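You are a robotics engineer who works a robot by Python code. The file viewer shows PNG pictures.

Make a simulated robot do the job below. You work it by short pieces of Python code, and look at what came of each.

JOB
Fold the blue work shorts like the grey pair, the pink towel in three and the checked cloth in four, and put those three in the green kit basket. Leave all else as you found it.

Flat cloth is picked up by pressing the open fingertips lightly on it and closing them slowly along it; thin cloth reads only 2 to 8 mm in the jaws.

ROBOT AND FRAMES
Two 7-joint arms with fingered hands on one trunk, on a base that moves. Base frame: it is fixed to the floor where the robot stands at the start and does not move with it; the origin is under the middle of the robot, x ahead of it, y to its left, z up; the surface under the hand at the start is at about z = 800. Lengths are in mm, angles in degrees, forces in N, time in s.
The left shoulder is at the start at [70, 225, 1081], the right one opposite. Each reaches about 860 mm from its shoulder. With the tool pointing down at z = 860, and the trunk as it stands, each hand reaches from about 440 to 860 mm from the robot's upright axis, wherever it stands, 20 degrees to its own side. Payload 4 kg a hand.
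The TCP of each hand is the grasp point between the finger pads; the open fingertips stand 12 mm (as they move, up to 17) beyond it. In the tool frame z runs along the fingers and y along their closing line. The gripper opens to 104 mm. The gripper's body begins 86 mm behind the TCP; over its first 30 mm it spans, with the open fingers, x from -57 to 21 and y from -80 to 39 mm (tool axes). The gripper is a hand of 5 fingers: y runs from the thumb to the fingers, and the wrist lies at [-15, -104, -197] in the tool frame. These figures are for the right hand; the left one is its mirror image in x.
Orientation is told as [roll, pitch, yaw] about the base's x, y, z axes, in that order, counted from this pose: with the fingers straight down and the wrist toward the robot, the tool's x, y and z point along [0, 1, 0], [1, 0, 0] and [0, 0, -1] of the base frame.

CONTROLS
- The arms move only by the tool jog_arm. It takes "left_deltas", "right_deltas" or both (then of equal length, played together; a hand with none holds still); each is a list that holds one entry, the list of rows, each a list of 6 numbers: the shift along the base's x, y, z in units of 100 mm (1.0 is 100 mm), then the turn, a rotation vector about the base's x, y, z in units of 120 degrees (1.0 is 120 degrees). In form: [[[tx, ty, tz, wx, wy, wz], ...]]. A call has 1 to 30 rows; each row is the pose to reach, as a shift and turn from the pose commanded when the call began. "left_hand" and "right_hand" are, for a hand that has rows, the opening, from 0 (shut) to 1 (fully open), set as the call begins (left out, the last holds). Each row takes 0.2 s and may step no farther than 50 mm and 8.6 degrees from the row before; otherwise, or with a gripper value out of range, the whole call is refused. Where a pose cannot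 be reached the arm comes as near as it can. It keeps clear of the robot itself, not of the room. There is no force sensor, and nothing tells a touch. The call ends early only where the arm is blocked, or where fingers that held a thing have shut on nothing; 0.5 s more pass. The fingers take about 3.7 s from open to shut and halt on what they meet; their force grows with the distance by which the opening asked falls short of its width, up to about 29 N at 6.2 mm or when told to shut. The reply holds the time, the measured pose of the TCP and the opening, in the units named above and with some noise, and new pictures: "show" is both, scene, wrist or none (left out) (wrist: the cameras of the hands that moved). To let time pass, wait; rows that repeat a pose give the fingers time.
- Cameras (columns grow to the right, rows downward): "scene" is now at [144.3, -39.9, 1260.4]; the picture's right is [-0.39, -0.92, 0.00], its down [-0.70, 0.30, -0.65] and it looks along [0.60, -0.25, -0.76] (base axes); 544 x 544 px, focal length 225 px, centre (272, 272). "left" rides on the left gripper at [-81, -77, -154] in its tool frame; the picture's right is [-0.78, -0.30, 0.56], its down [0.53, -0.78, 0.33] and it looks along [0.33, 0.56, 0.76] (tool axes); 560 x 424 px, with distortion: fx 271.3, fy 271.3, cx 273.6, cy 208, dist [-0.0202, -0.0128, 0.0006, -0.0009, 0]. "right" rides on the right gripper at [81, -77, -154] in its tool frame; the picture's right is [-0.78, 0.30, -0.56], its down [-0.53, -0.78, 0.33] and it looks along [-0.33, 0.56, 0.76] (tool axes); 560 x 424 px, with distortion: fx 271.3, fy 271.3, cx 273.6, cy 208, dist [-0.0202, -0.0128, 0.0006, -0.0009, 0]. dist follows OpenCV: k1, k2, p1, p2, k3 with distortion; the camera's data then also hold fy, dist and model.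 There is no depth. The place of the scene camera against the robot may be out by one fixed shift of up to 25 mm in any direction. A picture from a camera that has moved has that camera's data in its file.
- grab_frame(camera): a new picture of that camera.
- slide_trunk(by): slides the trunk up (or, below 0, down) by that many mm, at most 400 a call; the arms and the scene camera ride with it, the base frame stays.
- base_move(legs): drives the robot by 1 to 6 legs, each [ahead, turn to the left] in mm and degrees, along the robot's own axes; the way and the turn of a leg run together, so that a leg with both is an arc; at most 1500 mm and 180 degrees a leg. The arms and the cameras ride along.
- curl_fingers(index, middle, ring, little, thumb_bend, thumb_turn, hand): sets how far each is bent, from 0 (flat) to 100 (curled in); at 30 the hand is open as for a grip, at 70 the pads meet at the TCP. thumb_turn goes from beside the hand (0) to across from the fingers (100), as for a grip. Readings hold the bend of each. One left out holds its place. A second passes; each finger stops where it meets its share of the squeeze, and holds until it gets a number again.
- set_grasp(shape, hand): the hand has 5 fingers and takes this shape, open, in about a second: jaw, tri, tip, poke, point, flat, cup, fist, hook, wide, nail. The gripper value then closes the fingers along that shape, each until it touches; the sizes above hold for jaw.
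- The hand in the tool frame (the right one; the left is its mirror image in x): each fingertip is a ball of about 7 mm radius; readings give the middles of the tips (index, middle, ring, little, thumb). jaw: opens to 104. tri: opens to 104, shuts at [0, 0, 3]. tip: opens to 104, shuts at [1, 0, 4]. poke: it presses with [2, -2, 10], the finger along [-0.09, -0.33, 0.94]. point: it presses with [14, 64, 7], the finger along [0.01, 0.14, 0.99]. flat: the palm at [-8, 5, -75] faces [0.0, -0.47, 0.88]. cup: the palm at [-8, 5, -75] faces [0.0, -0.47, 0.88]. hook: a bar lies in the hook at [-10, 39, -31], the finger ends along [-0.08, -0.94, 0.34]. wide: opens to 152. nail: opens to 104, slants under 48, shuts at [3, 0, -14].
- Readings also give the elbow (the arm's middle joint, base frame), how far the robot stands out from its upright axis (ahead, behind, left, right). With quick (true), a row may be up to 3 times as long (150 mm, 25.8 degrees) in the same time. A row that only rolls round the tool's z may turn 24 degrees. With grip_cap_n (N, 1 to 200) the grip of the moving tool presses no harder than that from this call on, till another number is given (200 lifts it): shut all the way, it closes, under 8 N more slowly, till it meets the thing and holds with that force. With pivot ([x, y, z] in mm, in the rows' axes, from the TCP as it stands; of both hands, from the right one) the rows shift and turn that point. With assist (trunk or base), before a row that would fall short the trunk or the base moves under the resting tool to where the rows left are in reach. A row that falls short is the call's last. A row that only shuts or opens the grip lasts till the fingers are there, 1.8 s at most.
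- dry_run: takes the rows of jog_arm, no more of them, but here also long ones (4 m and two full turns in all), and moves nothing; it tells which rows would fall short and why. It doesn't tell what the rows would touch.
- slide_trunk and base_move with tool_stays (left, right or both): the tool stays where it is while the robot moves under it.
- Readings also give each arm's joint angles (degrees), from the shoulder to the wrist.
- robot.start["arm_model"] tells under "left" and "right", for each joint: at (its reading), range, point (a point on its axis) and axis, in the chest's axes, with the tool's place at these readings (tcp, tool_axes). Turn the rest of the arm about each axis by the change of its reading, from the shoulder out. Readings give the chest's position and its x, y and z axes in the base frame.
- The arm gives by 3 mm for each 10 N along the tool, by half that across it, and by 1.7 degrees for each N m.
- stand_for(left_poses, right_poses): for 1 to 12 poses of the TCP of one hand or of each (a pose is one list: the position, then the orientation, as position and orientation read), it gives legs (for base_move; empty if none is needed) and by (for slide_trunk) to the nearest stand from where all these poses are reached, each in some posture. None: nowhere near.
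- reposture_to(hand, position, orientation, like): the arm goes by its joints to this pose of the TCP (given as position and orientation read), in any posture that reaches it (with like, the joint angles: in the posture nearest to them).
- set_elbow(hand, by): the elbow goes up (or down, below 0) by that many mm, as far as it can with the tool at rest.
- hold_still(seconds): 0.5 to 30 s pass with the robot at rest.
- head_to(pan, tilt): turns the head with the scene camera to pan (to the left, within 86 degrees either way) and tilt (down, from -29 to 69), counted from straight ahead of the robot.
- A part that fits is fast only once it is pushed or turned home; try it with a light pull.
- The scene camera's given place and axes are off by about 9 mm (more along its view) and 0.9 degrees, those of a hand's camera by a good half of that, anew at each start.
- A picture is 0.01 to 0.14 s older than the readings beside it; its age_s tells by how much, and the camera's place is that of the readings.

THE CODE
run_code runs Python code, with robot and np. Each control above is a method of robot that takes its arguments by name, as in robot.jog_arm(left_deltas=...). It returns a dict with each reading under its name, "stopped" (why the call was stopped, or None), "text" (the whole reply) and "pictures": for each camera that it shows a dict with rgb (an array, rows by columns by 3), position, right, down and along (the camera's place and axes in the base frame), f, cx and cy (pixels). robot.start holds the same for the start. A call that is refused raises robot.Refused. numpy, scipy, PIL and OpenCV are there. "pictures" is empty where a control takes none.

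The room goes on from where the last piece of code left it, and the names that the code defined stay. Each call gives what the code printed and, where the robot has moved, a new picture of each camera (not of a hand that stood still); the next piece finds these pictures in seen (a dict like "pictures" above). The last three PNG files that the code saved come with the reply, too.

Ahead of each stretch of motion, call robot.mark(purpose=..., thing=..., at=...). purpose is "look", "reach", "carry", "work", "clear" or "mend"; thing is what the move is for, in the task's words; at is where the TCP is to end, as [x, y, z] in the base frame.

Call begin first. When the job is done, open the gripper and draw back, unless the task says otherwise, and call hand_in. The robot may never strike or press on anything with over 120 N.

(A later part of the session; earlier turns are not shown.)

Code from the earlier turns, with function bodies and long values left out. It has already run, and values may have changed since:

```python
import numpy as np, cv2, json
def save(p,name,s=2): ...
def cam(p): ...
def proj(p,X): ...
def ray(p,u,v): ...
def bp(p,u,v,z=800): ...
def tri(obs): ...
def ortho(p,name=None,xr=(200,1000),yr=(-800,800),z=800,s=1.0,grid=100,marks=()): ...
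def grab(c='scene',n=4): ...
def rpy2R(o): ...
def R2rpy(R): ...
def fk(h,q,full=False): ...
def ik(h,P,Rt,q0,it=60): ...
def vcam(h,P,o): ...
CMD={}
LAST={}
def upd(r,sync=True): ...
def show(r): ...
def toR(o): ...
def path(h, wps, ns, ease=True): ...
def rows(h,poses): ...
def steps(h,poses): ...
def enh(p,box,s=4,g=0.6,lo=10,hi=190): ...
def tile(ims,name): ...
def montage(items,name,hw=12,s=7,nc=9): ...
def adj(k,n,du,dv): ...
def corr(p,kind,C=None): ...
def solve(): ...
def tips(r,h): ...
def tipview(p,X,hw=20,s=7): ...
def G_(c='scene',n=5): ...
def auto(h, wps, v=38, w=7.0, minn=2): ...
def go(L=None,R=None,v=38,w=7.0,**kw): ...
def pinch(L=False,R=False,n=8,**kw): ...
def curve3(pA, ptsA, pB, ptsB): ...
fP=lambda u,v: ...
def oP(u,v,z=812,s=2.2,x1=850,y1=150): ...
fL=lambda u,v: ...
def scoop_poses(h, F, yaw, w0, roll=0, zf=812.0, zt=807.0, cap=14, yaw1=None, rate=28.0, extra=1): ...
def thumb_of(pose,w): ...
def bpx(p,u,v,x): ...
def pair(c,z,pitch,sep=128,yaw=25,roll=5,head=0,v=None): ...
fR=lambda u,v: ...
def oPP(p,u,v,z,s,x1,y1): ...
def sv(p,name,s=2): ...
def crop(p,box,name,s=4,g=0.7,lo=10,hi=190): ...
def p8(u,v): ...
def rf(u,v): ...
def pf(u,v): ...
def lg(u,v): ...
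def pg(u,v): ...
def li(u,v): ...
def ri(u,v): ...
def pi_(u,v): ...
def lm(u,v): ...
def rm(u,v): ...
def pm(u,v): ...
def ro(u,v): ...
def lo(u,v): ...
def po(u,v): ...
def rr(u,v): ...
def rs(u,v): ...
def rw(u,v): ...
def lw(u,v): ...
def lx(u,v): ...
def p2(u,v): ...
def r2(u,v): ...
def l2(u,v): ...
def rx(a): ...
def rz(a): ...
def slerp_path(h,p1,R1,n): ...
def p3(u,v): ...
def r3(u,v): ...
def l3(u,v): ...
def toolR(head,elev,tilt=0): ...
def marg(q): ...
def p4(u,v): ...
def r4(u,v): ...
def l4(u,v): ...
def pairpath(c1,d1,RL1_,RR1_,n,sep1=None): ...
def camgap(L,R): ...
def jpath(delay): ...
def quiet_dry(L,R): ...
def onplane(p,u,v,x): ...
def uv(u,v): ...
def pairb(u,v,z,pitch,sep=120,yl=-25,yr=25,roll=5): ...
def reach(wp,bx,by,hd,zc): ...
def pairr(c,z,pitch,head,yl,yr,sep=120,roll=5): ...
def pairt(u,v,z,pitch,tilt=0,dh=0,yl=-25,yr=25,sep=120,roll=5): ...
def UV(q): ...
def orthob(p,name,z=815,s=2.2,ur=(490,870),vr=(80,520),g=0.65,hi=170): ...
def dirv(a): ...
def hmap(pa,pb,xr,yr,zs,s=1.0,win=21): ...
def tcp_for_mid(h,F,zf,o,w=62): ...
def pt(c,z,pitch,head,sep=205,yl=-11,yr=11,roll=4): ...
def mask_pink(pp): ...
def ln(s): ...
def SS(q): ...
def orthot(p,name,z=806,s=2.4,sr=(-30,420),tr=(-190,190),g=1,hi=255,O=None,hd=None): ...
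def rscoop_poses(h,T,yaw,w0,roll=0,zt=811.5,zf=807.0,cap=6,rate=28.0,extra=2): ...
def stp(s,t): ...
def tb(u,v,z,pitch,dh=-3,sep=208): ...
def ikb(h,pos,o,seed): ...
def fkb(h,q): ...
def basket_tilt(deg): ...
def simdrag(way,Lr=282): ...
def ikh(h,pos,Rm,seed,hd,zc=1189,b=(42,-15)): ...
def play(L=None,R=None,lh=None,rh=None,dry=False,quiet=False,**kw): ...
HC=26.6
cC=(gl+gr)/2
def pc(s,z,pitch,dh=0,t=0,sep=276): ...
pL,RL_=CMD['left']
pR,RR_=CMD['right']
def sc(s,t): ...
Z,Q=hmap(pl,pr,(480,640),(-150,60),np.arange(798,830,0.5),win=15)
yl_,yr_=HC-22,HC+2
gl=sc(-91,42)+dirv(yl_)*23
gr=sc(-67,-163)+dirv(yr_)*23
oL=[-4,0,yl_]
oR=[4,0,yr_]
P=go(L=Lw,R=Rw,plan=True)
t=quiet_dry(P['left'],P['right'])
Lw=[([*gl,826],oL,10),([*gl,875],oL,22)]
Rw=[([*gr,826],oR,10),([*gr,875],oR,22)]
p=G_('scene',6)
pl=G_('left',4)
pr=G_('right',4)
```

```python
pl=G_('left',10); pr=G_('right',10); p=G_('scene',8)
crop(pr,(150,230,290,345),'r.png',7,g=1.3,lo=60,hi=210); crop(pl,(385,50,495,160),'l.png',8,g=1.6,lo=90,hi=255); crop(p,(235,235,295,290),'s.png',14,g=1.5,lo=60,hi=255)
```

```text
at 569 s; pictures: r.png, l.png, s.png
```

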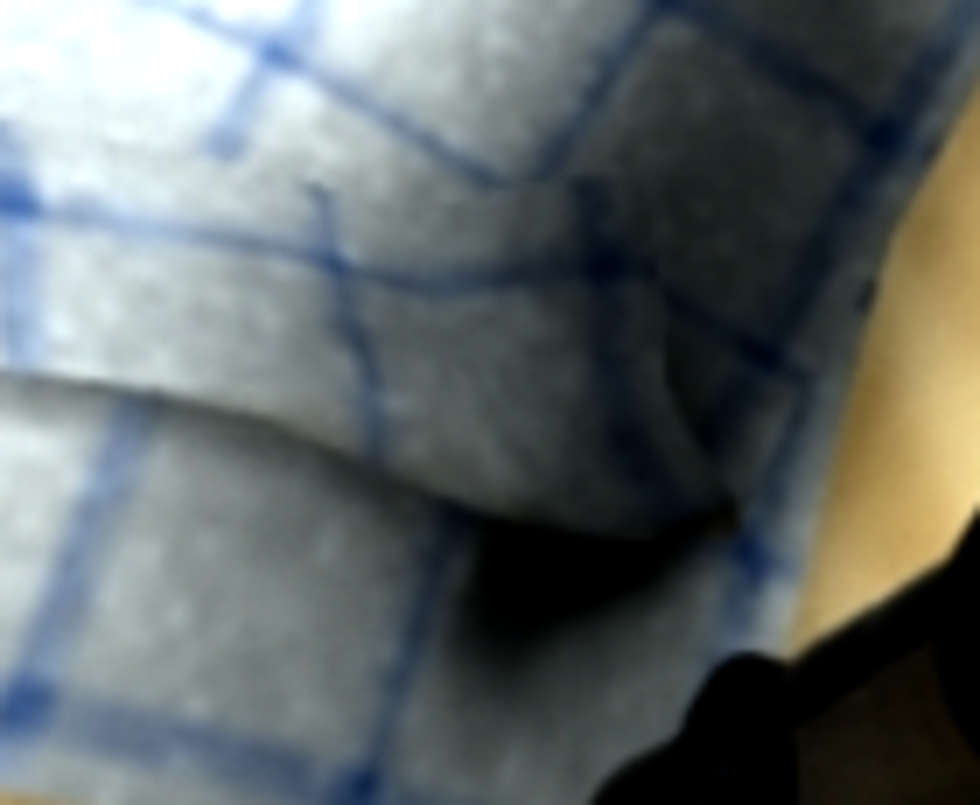

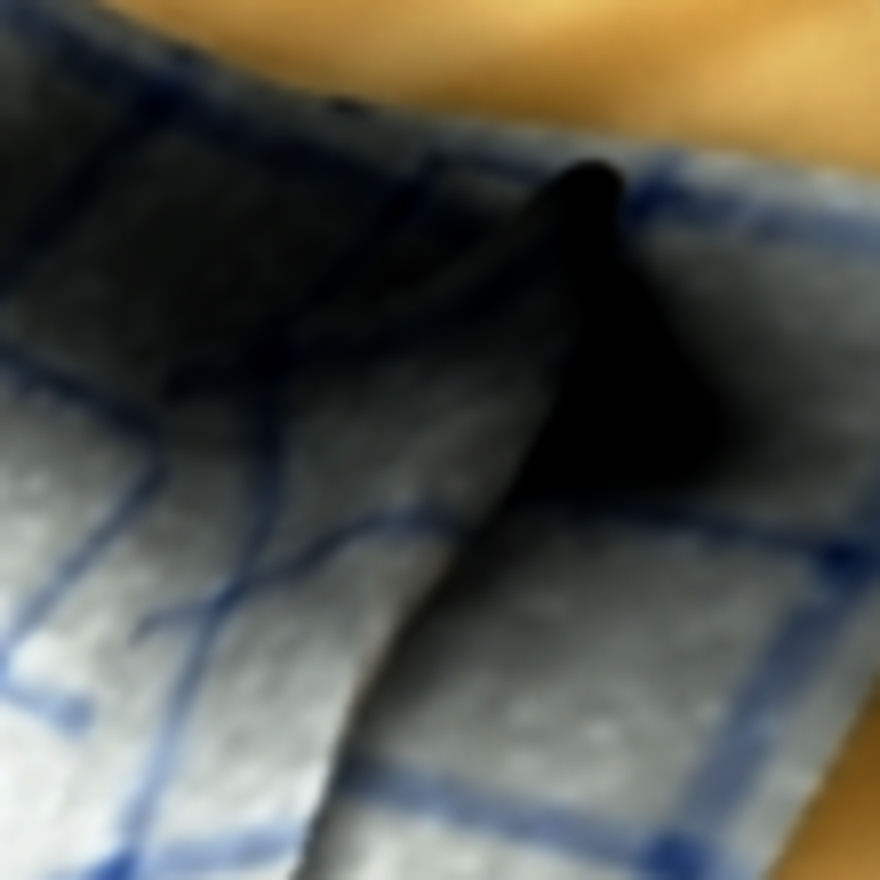

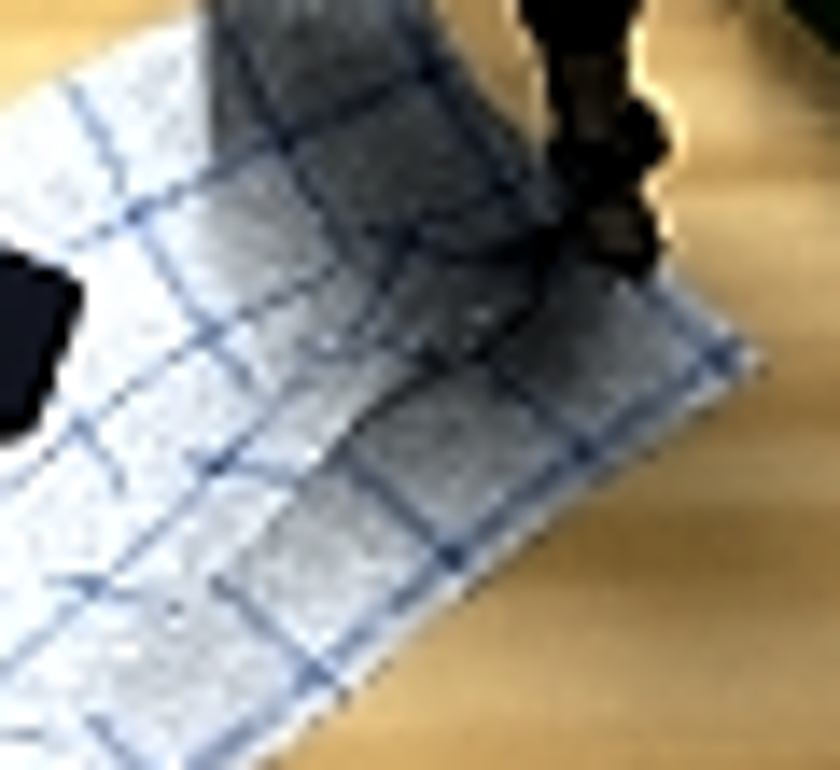

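```python
def tcp_for_thumb(T,zt,o,w_):
    return list(np.array([T[0],T[1],zt])-rpy2R(o)@np.array([0,-w_/2-8,2.8]))
o=[0,-20,-8]; w_=47
tp=[(-100,78,835),(-102,74,811.5),(-108,35,811),(-103,0,811),(-92,-50,811),(-79,-100,811),(-69,-150,811),(-66,-200,811),(-70,-208,850)]
vs=[22,10,13,13,13,13,13,13,18]
Lw=[(tcp_for_thumb(sc(s_,t_),z_,o,w_),o,v_) for (s_,t_,z_),v_ in zip(tp,vs)]
PL_=go(L=Lw,plan=True)['left']
PR_=go(R=[([600,-150,960],[4,-5,15],30),([520,-330,985],[4,-5,-10],34)],plan=True)['right']
n=len(PL_); PR2=PR_+[PR_[-1]]*(n-len(PR_))
print(n,len(PR_),quiet_dry(PL_,PR_),camgap(PL_,PR2))
pos,Rm=PL_[-3]; print([UV(pos+Rm@np.array(v_)) for v_ in ((-21,45,0),(-21,55,-50),(57,55,-50),(-81,-77,-154),(-21,-80,-86))])
q=np.array(LAST['left_joint angles'])
for i,(pos,Rm) in enumerate(PL_):
    q,e=ikb('left',pos,R2rpy(Rm),q)
    if i%6==0: print(np.round(pos),q,e)
```

```text
31 10 every row is in reach 121.0333191021597
[array([510., 479., 842.]), array([505., 473., 892.]), array([446., 524., 892.]), array([447., 313., 945.]), array([415., 367., 880.])]
[499.  72. 871.] [  90.   46. -120.  134.   28.  -80.  116.] 0.0
[484.  85. 825.] [  79.   44. -133.  134.   -9.  -87.  121.] 0.1
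[516.  18. 824.] [  78.   33. -125.  125.    1.  -87.  119.] 0.3
[567. -42. 824.] [  78.   24. -119.  112.    8.  -82.  116.] 0.0
[ 616. -104.  824.] [  78.   15. -115.   96.   14.  -75.  111.] 0.3
[ 639. -153.  863.] [  80.    8. -110.   88.   20.  -74.  105.] 0.0
at 571 s; pictures: scene
```

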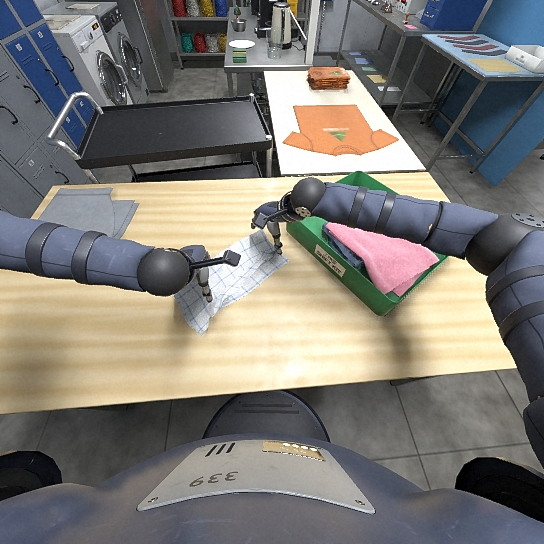

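```python
tp=[(-100,78,835,-8),(-102,74,811.5,-8),(-108,35,811,-8),(-103,0,811,-5),(-92,-50,811,0),(-79,-100,811,6),(-69,-150,811,12),(-68,-192,811,16),(-80,-196,826,16),(-85,-180,870,12)]
vs=[22,10,14,14,14,14,14,14,14,22]
Lw=[(tcp_for_thumb(sc(s_,t_),z_,[0,-20,y_],w_),[0,-20,y_],v_) for (s_,t_,z_,y_),v_ in zip(tp,vs)]
PL_=go(L=Lw,plan=True)['left']
n=len(PL_); PR2=PR_+[PR_[-1]]*(n-len(PR_)); t=quiet_dry(PL_,PR_)
umax=max(UV(pos+Rm@np.array(v_))[0] for pos,Rm in PL_ for v_ in ((-21,45,0),(-21,55,-50),(-21,-80,-86)))
print(n,t,camgap(PL_,PR2),umax)
if 'every row' in t and umax<498:
    robot.mark(purpose='mend',thing='checked cloth',at=[round(float(x)) for x in Lw[-3][0]])
    r=play(PL_,PR_,lh=0.45,rh=0.55)
    p=G_('scene',6); pl=G_('left',4); pr=G_('right',4)
    orthot(pr,'r.png',z=804,s=2,sr=(-220,120),tr=(-260,200),O=cC,hd=HC); orthot(p,'s.png',z=804,s=2,sr=(-220,120),tr=(-260,200),O=cC,hd=HC)
```

```text
32 every row is in reach 121.01884944236376 482.0
t 579.8 stopped None chest [40.6, -17.1, 1187.8] base [41.4, -18.4, -8.8]
  left [612.9, -125.0, 884.3] [0.0, -20.4, 12.2] w 47.5 q [72.8, 5.8, -97.7, 90.0, 18.2, -99.8, 107.4] elb [457.0, 160.0, 1088.0]
  right [519.1, -330.4, 984.7] [4.2, -5.1, -10.0] w 58.0 q [78.7, 65.7, -80.5, 125.0, 49.5, -68.9, 67.5] elb [180.0, -562.0, 1161.0]
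at 580 s; pictures: scene, right, left, r.png, s.png
```

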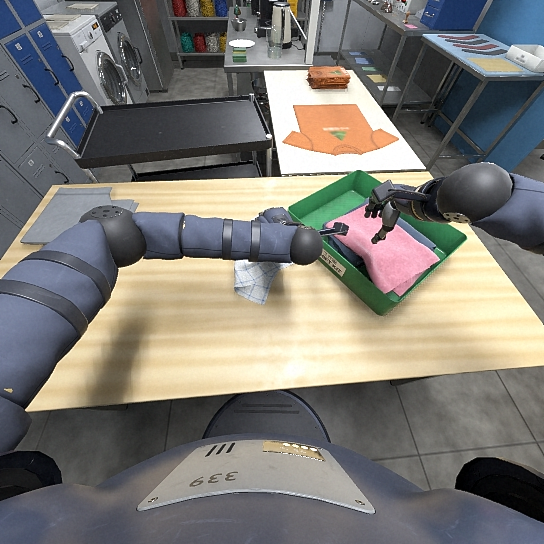

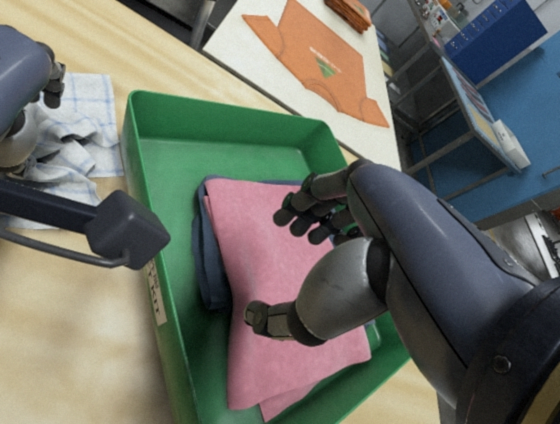

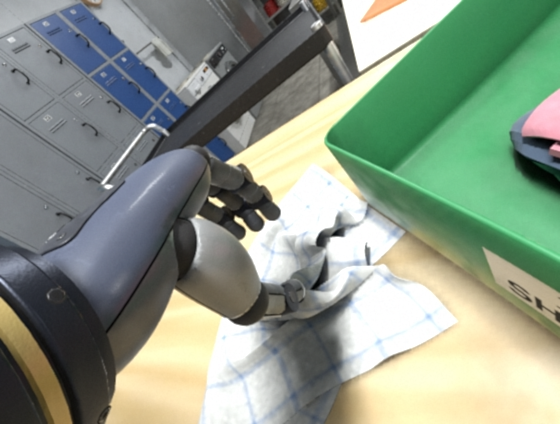

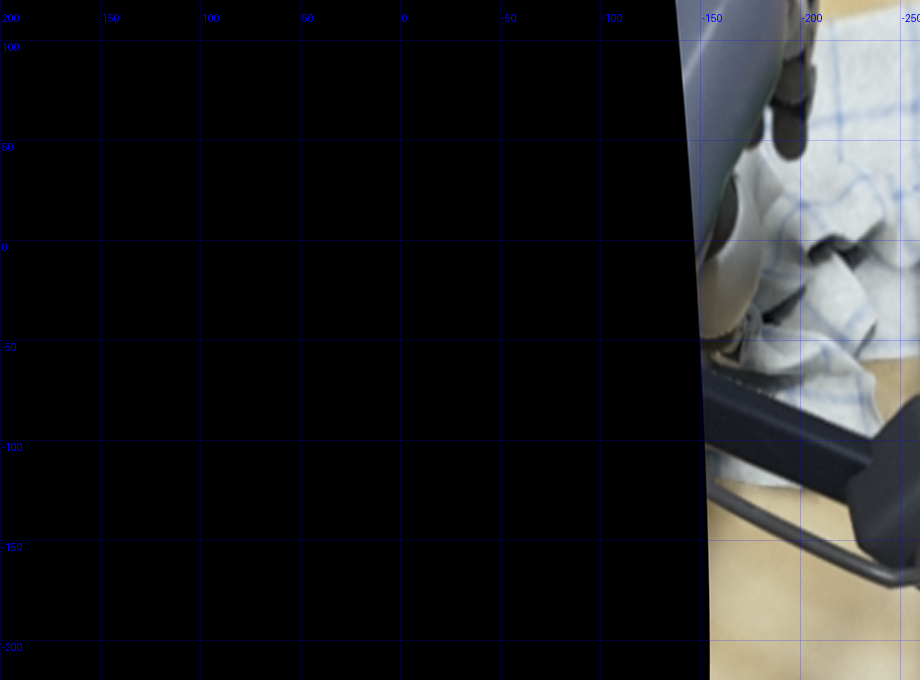

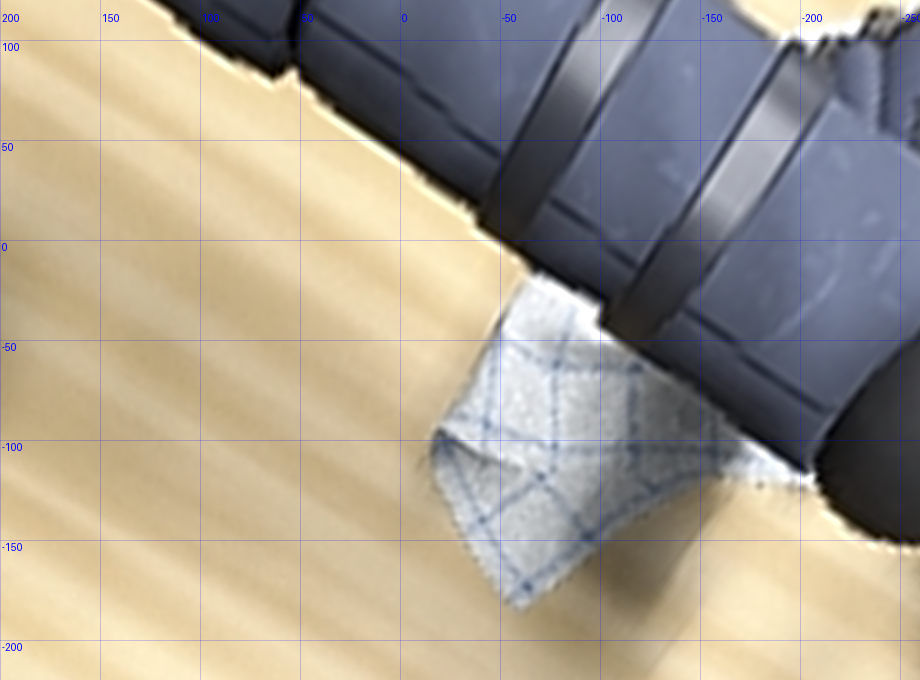

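```python
pl=G_('left',8); pr=G_('right',8)
crop(pl,(180,140,480,424),'l.png',4,g=1.3,lo=40,hi=255); crop(pr,(0,55,150,250),'r.png',5,g=1.2,lo=30,hi=220)
ortho(pl,'o1.png',(400,800),(-280,80),803,2.6,grid=50)
```

```text
at 580 s; pictures: l.png, r.png, o1.png
```

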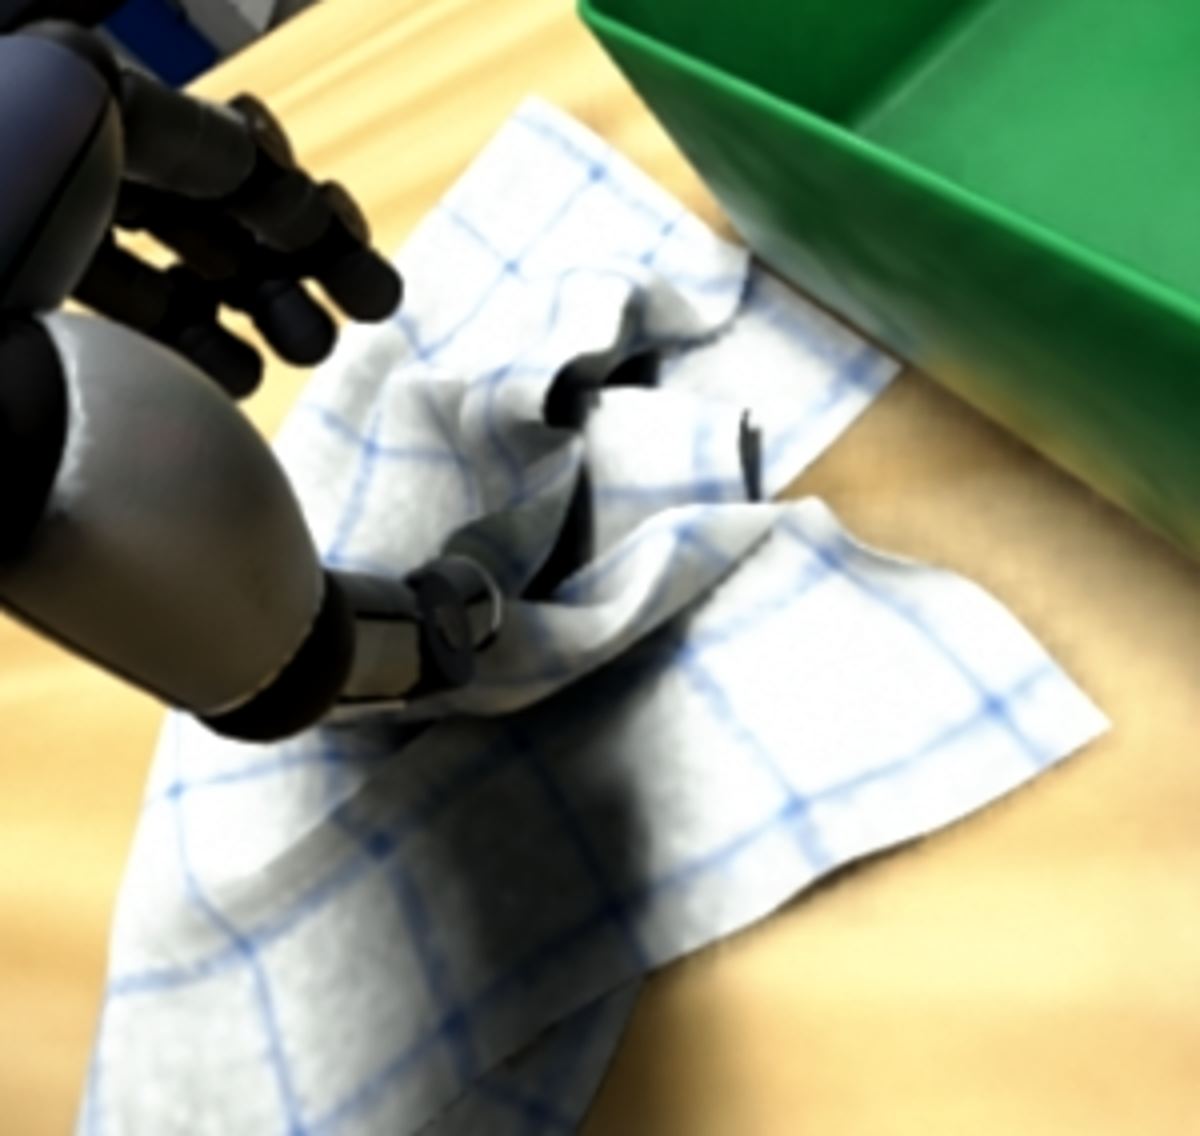

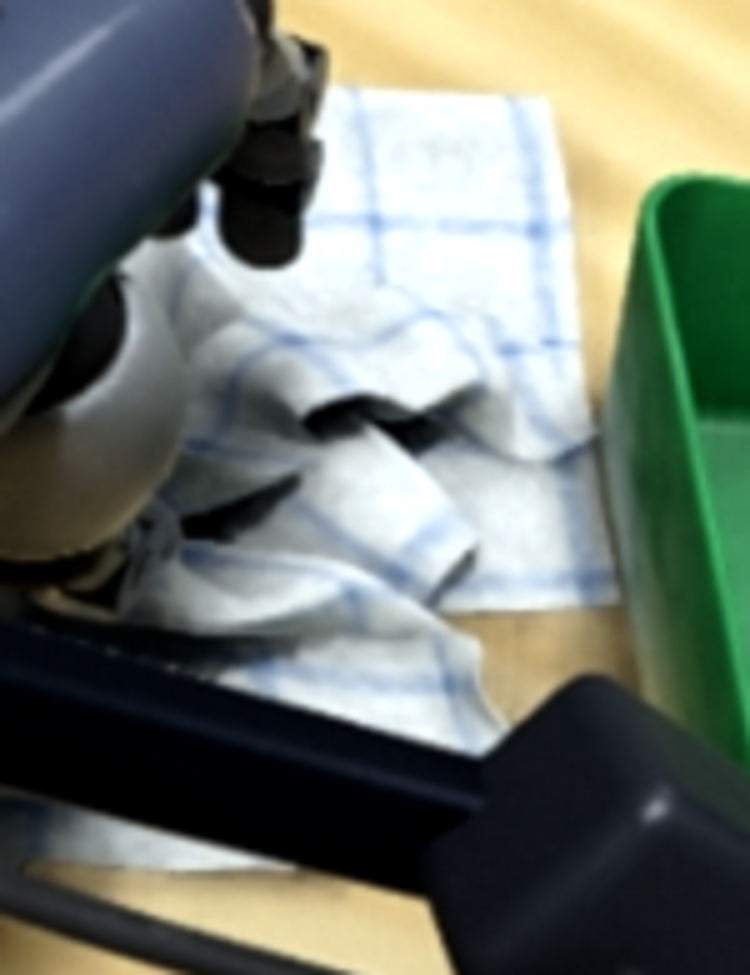

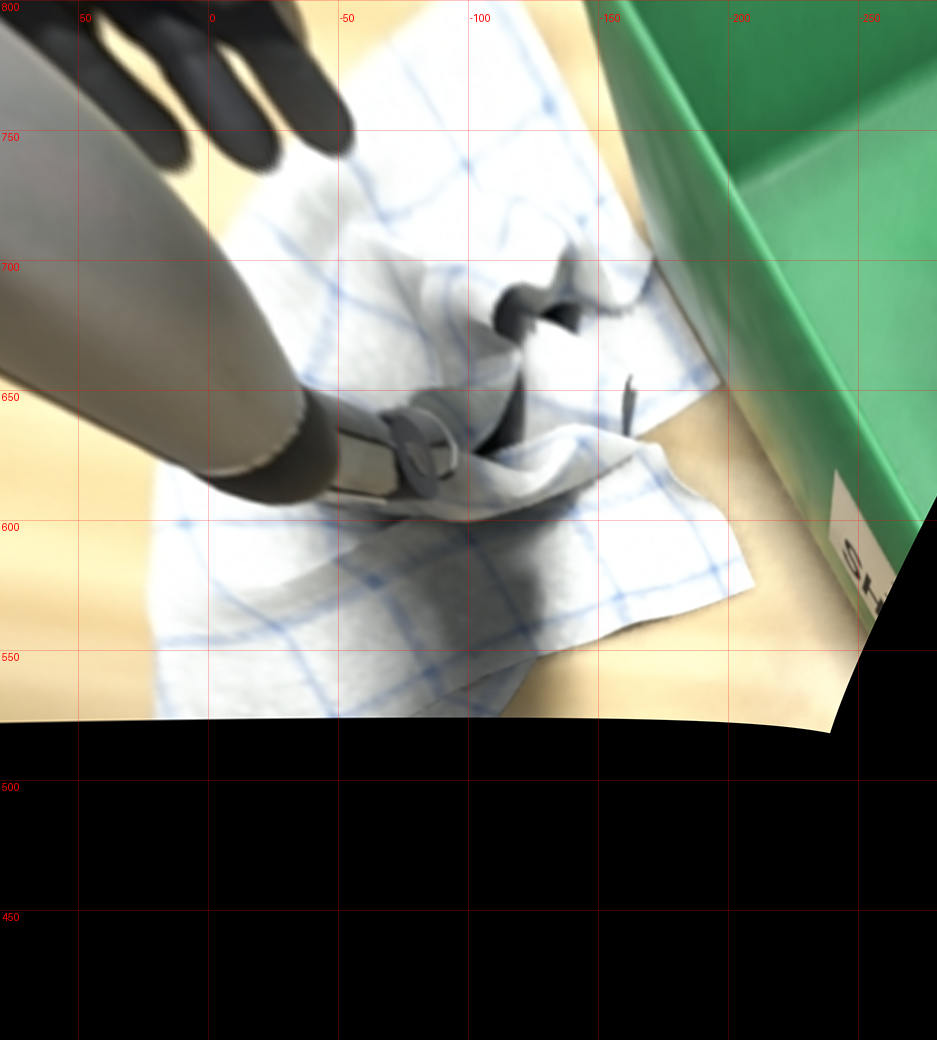

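```python
print(np.round(sc(-183,-60)))
Lw=[([545,-90,905],[-2,-10,8],30),([470,-55,875],[-3,-1.5,2],26)]
PL_=go(L=Lw,plan=True)['left']; t=quiet_dry(PL_,None); print(t,camgap(PL_,[CMD['right']]*len(PL_)))
if 'every row' in t:
    robot.mark(purpose='mend',thing='checked cloth',at=[470,-55,875])
    r=play(PL_,None,lh=0.53)
    p=G_('scene',6); pl=G_('left',6)
    ortho(pl,'l.png',(380,720),(-260,80),803,3,grid=50)
```

```text
[443. -68.]
every row is in reach 112.82693540582372
t 581.5 stopped None chest [40.6, -16.8, 1187.9] base [41.5, -18.4, -8.8]
  left [469.5, -54.9, 875.4] [-2.8, -1.8, 2.2] w 53.6 q [68.0, 23.6, -93.7, 124.1, 28.8, -102.3, 108.3] elb [446.0, 263.0, 1071.0]
  right [519.0, -330.1, 984.7] [4.1, -5.1, -10.0] w 58.0 q [78.7, 65.7, -80.5, 125.0, 49.5, -68.9, 67.5] elb [180.0, -562.0, 1161.0]
at 582 s; pictures: scene, left, l.png
```

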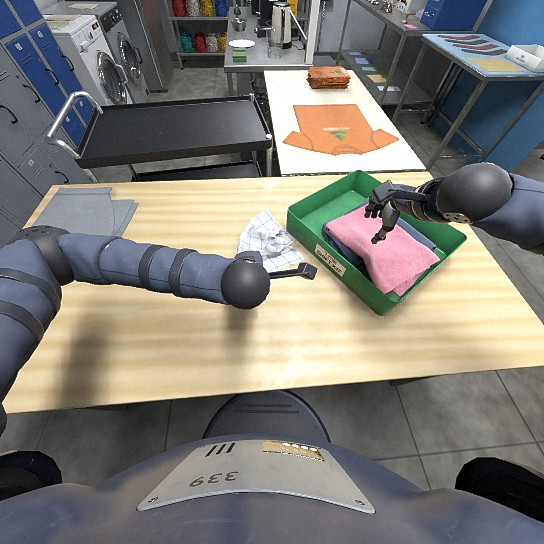

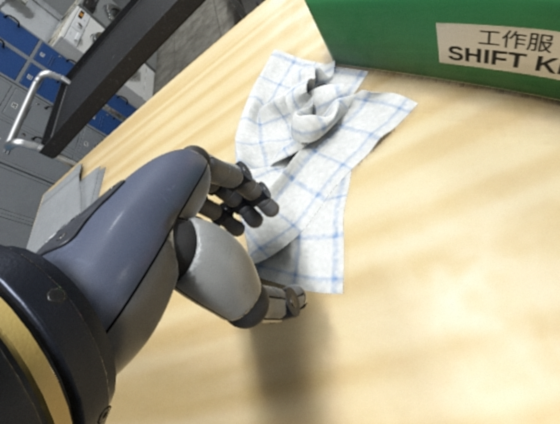

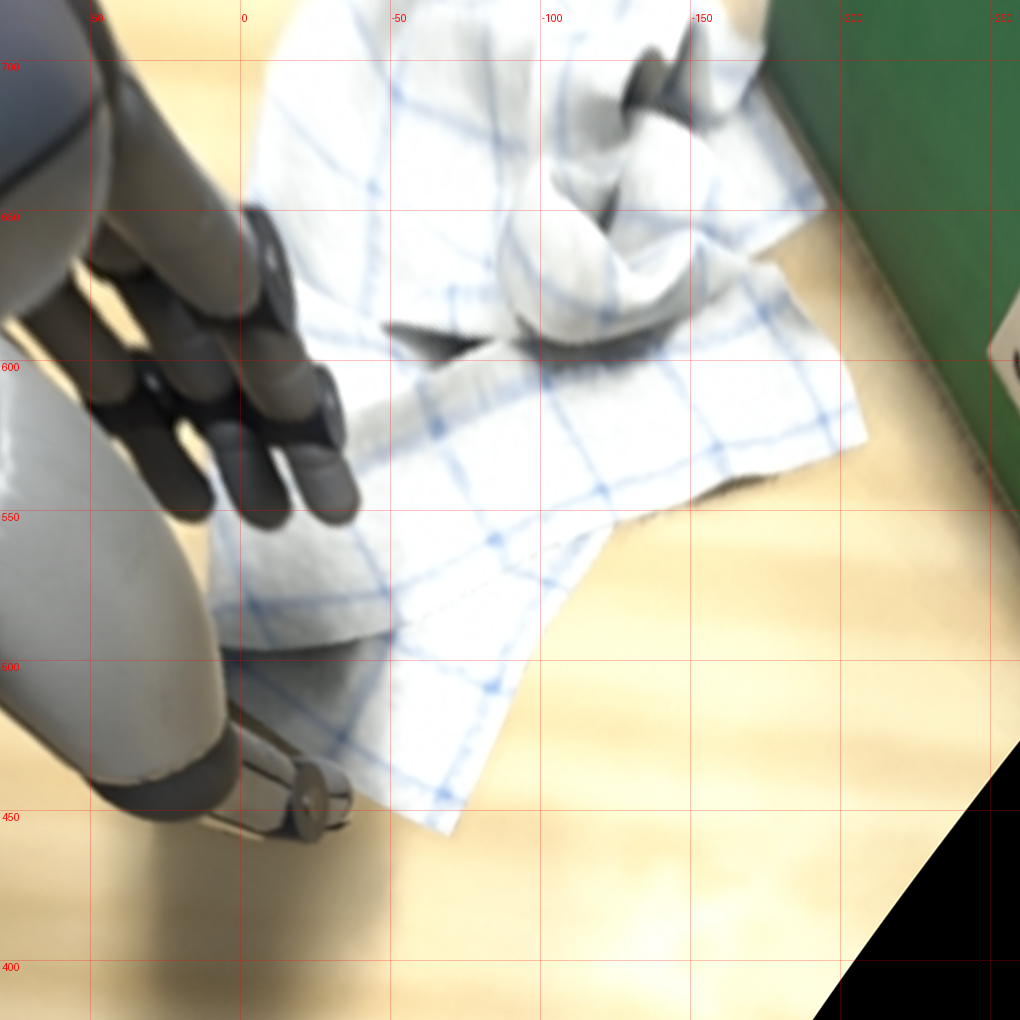

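```python
oL=[0,-1.5,-13]; gl=np.array([449.5,-69.])+dirv(-13)*32
PL_=go(L=[([*gl,830],oL,18),([*gl,809],oL,7)],plan=True)['left']; t=quiet_dry(PL_,None); print(t)
if 'every row' in t:
    robot.mark(purpose='mend',thing='checked cloth',at=[round(gl[0]),round(gl[1]),809])
    r=play(PL_,None,lh=0.46); print(np.round(tips(r,'left')))
    r=pinch(L=True,n=9)
    pl=G_('left',3); crop(pl,(200,170,400,350),'l.png',4,g=0.9,lo=10,hi=255)
```

```text
every row is in reach
t 583.2 stopped None chest [40.0, -16.9, 1189.6] base [41.4, -18.4, -8.8]
  left [480.6, -77.2, 812.5] [0.3, -1.5, -13.2] w 47.2 q [66.2, 23.0, -101.1, 115.2, 22.6, -85.1, 96.5] elb [441.0, 261.0, 1060.0]
  right [518.6, -330.2, 984.8] [4.1, -5.2, -10.0] w 58.0 q [78.5, 65.7, -80.6, 125.0, 49.2, -68.7, 67.7] elb [180.0, -562.0, 1162.0]
[[509. -90. 809.]
 [513. -74. 809.]
 [518. -56. 812.]
 [523. -43. 826.]
 [449. -69. 809.]]
t 587.2 stopped None chest [40.0, -16.8, 1189.5] base [41.4, -18.4, -8.8]
  left [481.8, -76.9, 812.2] [0.4, -1.9, -13.1] w 0.0 q [66.1, 23.0, -101.3, 115.1, 22.0, -85.2, 96.7] elb [441.0, 261.0, 1060.0]
  right [518.6, -330.1, 984.9] [4.1, -5.2, -10.0] w 58.0 q [78.5, 65.7, -80.6, 125.0, 49.2, -68.8, 67.7] elb [180.0, -562.0, 1162.0]
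left [[-6.8, 0.5, 3.4], [10.7, -0.3, 3.3], [26.6, -3.7, -3.4], [42.2, 1.8, -13.0], [0.4, -12.1, 1.3]]
at 587 s; pictures: scene, left, l.png
```

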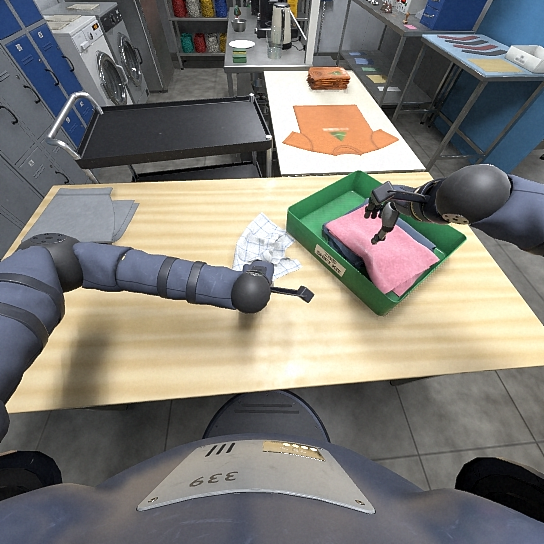

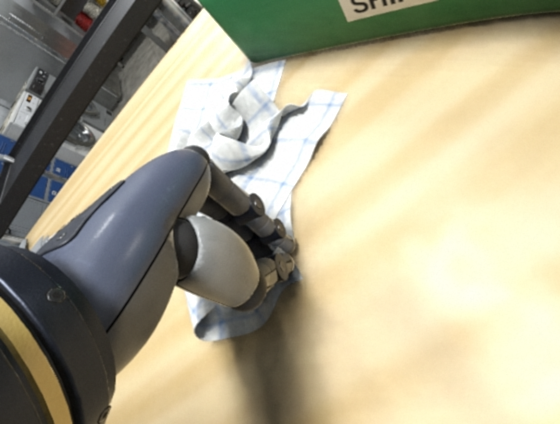

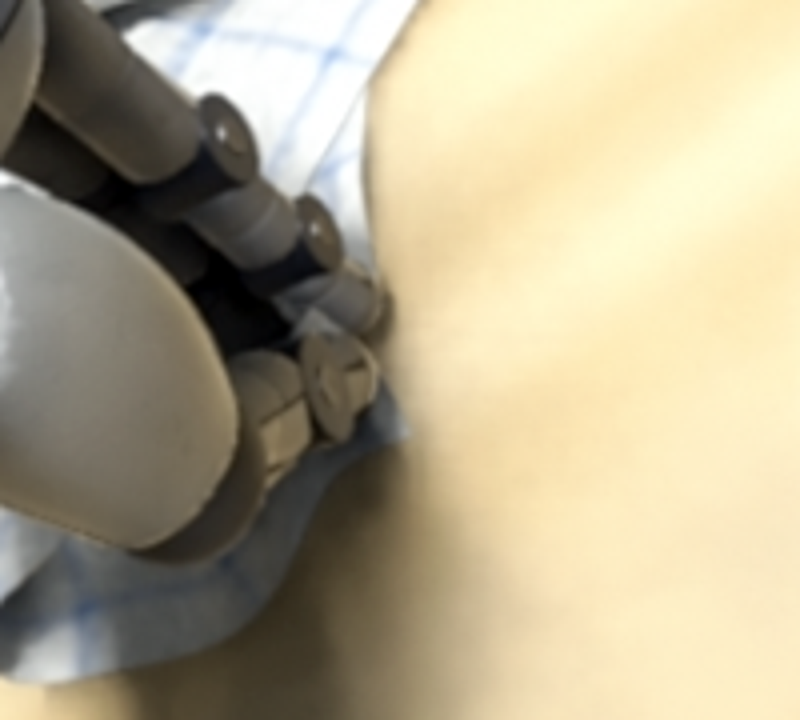

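```python
Lw=[([455,-35,824],[-2,-3,-22]),([445,80,830],[-3,-3,-42]),([485,225,830],[-3,-3,-45])]
PL_=go(L=Lw,v=22,plan=True)['left']
PR_=go(R=[([520,-250,975],[4,-5,20],20),([540,-170,950],[3,-3,45],20)],plan=True)['right']; PR_=[CMD['right']]*(len(PL_)-len(PR_))+PR_
t=quiet_dry(PL_,PR_); print(t,camgap(PL_,PR_),len(PL_))
if 'every row' in t:
    robot.mark(purpose='mend',thing='checked cloth',at=[485,225,830])
    r=play(PL_,PR_); print(r['left_fingertips'])
    p=G_('scene',6); pl=G_('left',6); pr=G_('right',6)
    ortho(pl,'l.png',(380,820),(-220,260),803,2.2,grid=50); ortho(pr,'r.png',(380,820),(-220,260),803,2.2,grid=50)
```

```text
every row is in reach 220.93840830957492 16
t 591.8 stopped None chest [40.7, -17.0, 1188.8] base [41.4, -18.4, -8.8]
  left [485.2, 225.2, 830.6] [-2.8, -3.0, -44.7] w 0.0 q [90.8, 86.3, -125.4, 121.5, 68.5, -20.9, 6.6] elb [232.0, 513.0, 1178.0]
  right [539.1, -170.4, 950.2] [3.0, -3.3, 44.9] w 58.0 q [79.7, 46.3, -85.7, 109.3, 77.7, -49.1, 11.7] elb [277.0, -509.0, 1147.0]
[[-6.7, 1.2, 2.9], [10.9, 0.6, 4.9], [26.7, -4.6, -2.0], [42.2, 1.8, -13.0], [0.5, -11.2, 1.5]]
at 592 s; pictures: scene, right, left, l.png, r.png
```

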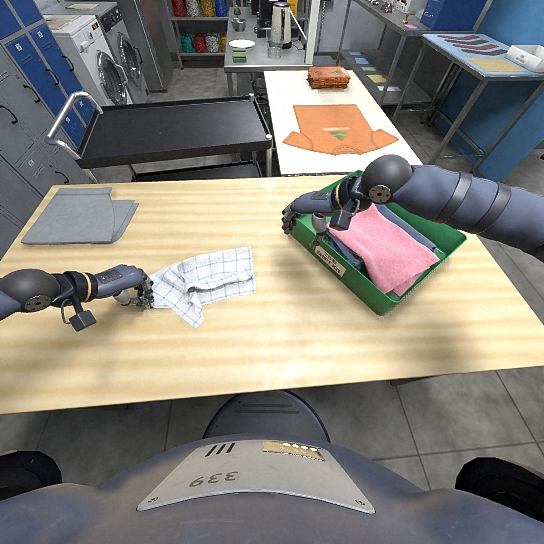

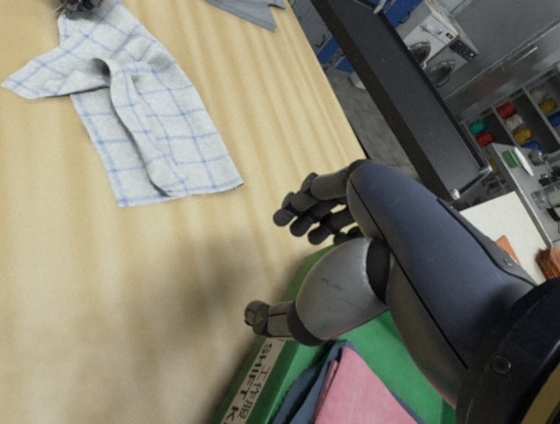

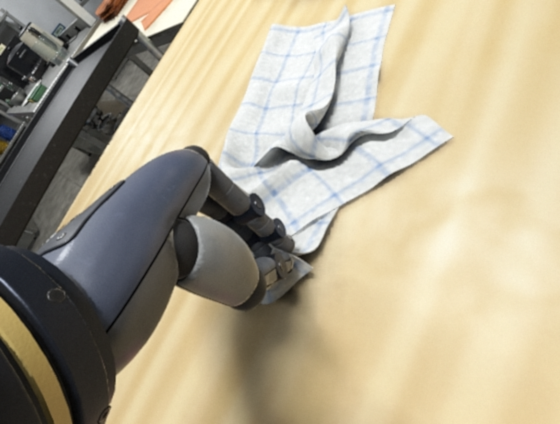

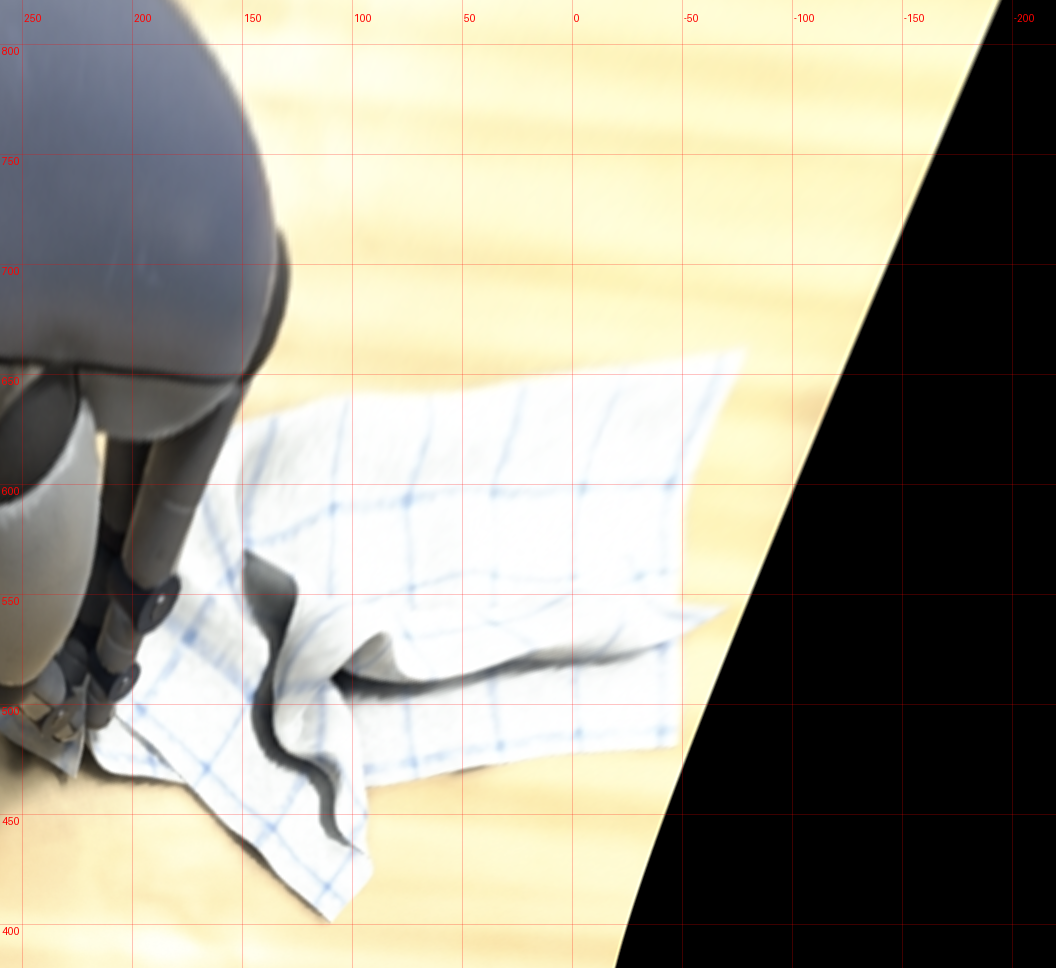

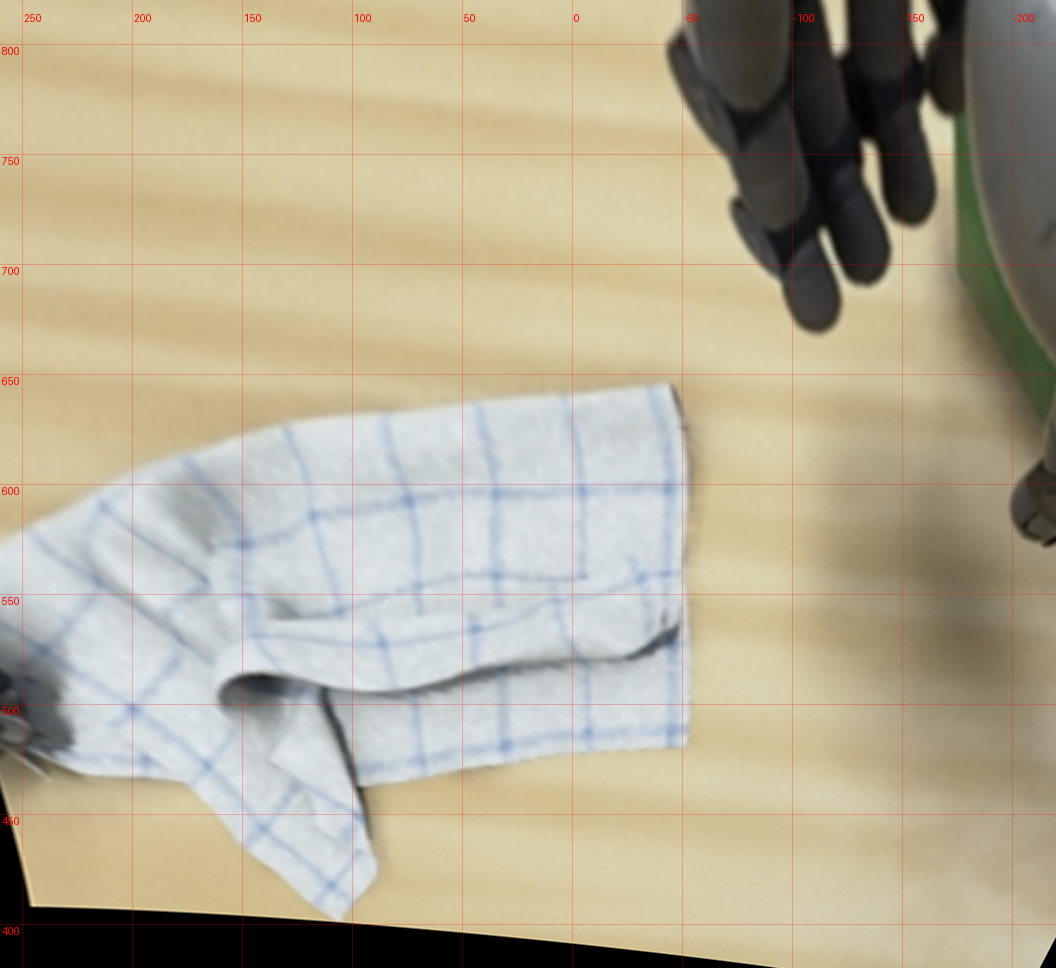

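```python
oR=[-1,-1.5,86]; gr=np.array([488.5,-44.])+dirv(86)*33
Rw=[([505,-60,890],[0,-2,72],28),([*gr,832],oR,22),([*gr,809],oR,7)]
PR_=go(R=Rw,plan=True)['right']; t=quiet_dry(None,PR_); print(t,camgap([CMD['left']]*len(PR_),PR_))
if 'every row' in t:
    robot.mark(purpose='mend',thing='checked cloth',at=[round(gr[0]),round(gr[1]),809])
    r=play(None,PR_,rh=0.49); print(np.round(tips(r,'right')))
    r=pinch(R=True,n=9)
    pr=G_('right',3); crop(pr,(160,170,360,350),'r.png',4,g=0.9,lo=10,hi=220)
```

```text
every row is in reach 320.2140246333249
t 594.6 stopped None chest [39.6, -16.7, 1188.4] base [41.4, -18.4, -8.8]
  left [484.4, 225.1, 831.0] [-2.8, -3.0, -44.7] w 0.0 q [90.8, 86.4, -125.4, 121.5, 68.5, -21.0, 6.7] elb [231.0, 513.0, 1177.0]
  right [490.4, -10.4, 812.6] [-1.4, -1.5, 85.8] w 50.4 q [68.5, 20.2, -94.3, 91.9, 85.7, -43.6, -29.0] elb [351.0, -389.0, 1071.0]
[[488.  22. 809.]
 [504.  21. 810.]
 [520.  21. 814.]
 [535.  21. 827.]
 [488. -44. 809.]]
t 598.4 stopped None chest [40.1, -16.7, 1188.2] base [41.4, -18.4, -8.8]
  left [484.6, 225.2, 830.8] [-2.8, -3.0, -44.7] w 0.0 q [90.8, 86.4, -125.4, 121.6, 68.6, -21.0, 6.6] elb [231.0, 513.0, 1177.0]
  right [490.6, -10.3, 811.3] [-1.5, -1.6, 85.9] w 0.0 q [68.3, 20.3, -94.3, 91.9, 85.7, -43.4, -29.2] elb [351.0, -389.0, 1070.0]
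right [[6.8, 0.0, 2.7], [-10.4, 0.3, 4.3], [-27.2, 0.6, -0.5], [-42.5, 2.4, -11.7], [-1.9, 0.0, 2.2]]
at 598 s; pictures: scene, right, r.png
```

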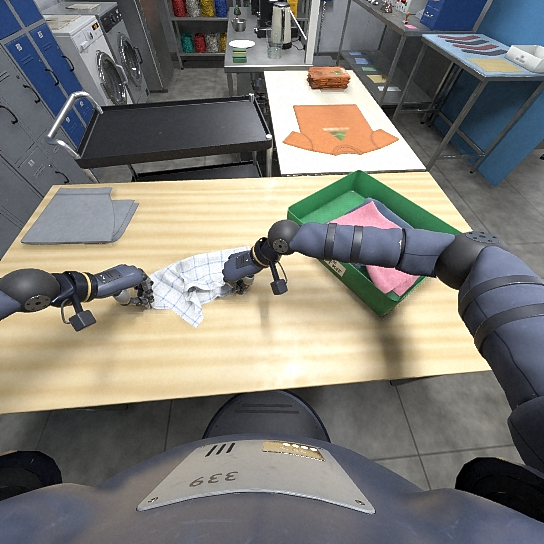

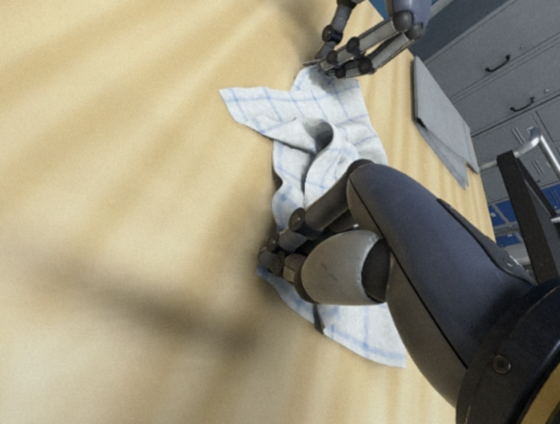

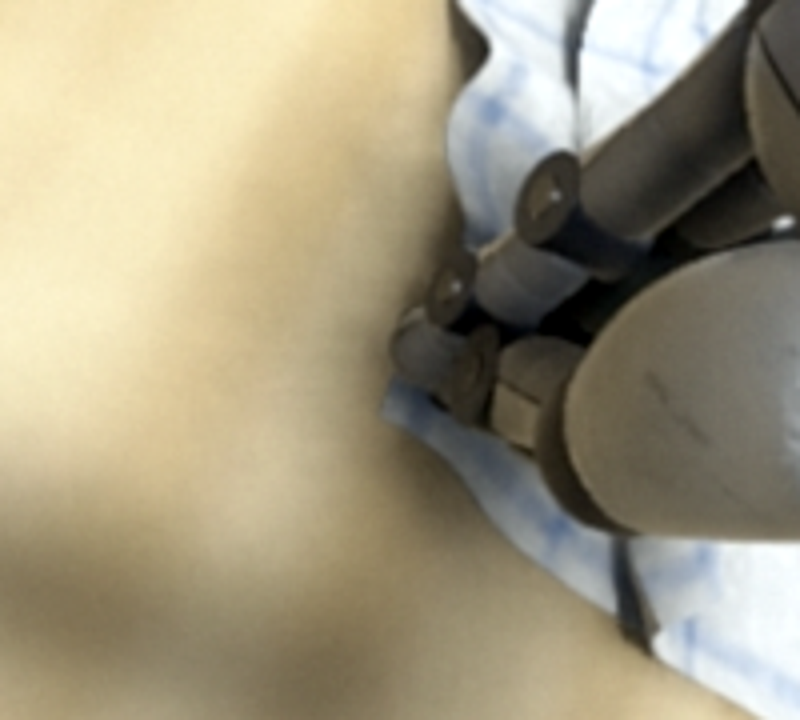

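```python
pos,Rm=CMD['right']; pL,RL_=CMD['left']
robot.mark(purpose='mend',thing='checked cloth',at=[490,-15,845])
r=play(None,[(pos+np.array([0,0,dz]),Rm) for dz in (6,16)],quiet=True)
pos,Rm=CMD['right']
r=play([(pL+np.array([0,-d_,0]),RL_) for d_ in (3,8,14,18,20,20,20,20)],[(pos+np.array([0,-dy,dz]),Rm) for dy,dz in ((2,10),(6,20),(10,26),(12,28),(12,28),(12,28),(12,28),(12,28))],rh=0.52)
pl=G_('left',6); pr=G_('right',6)
ortho(pl,'l.png',(420,660),(-100,160),803,4,grid=25); ortho(pr,'r.png',(420,660),(-100,160),803,4,grid=25)
```

```text
t 601.0 stopped None chest [40.7, -16.7, 1188.2] base [41.4, -18.4, -8.8]
  left [485.5, 205.0, 830.1] [-2.8, -2.9, -44.7] w 0.0 q [89.0, 83.4, -124.0, 122.9, 59.4, -21.7, 17.7] elb [248.0, 508.0, 1176.0]
  right [490.3, -23.6, 852.9] [-1.3, -1.5, 85.8] w 53.6 q [71.8, 23.3, -91.7, 96.7, 87.7, -47.2, -27.3] elb [350.0, -406.0, 1090.0]
at 601 s; pictures: scene, right, left, l.png, r.png
```

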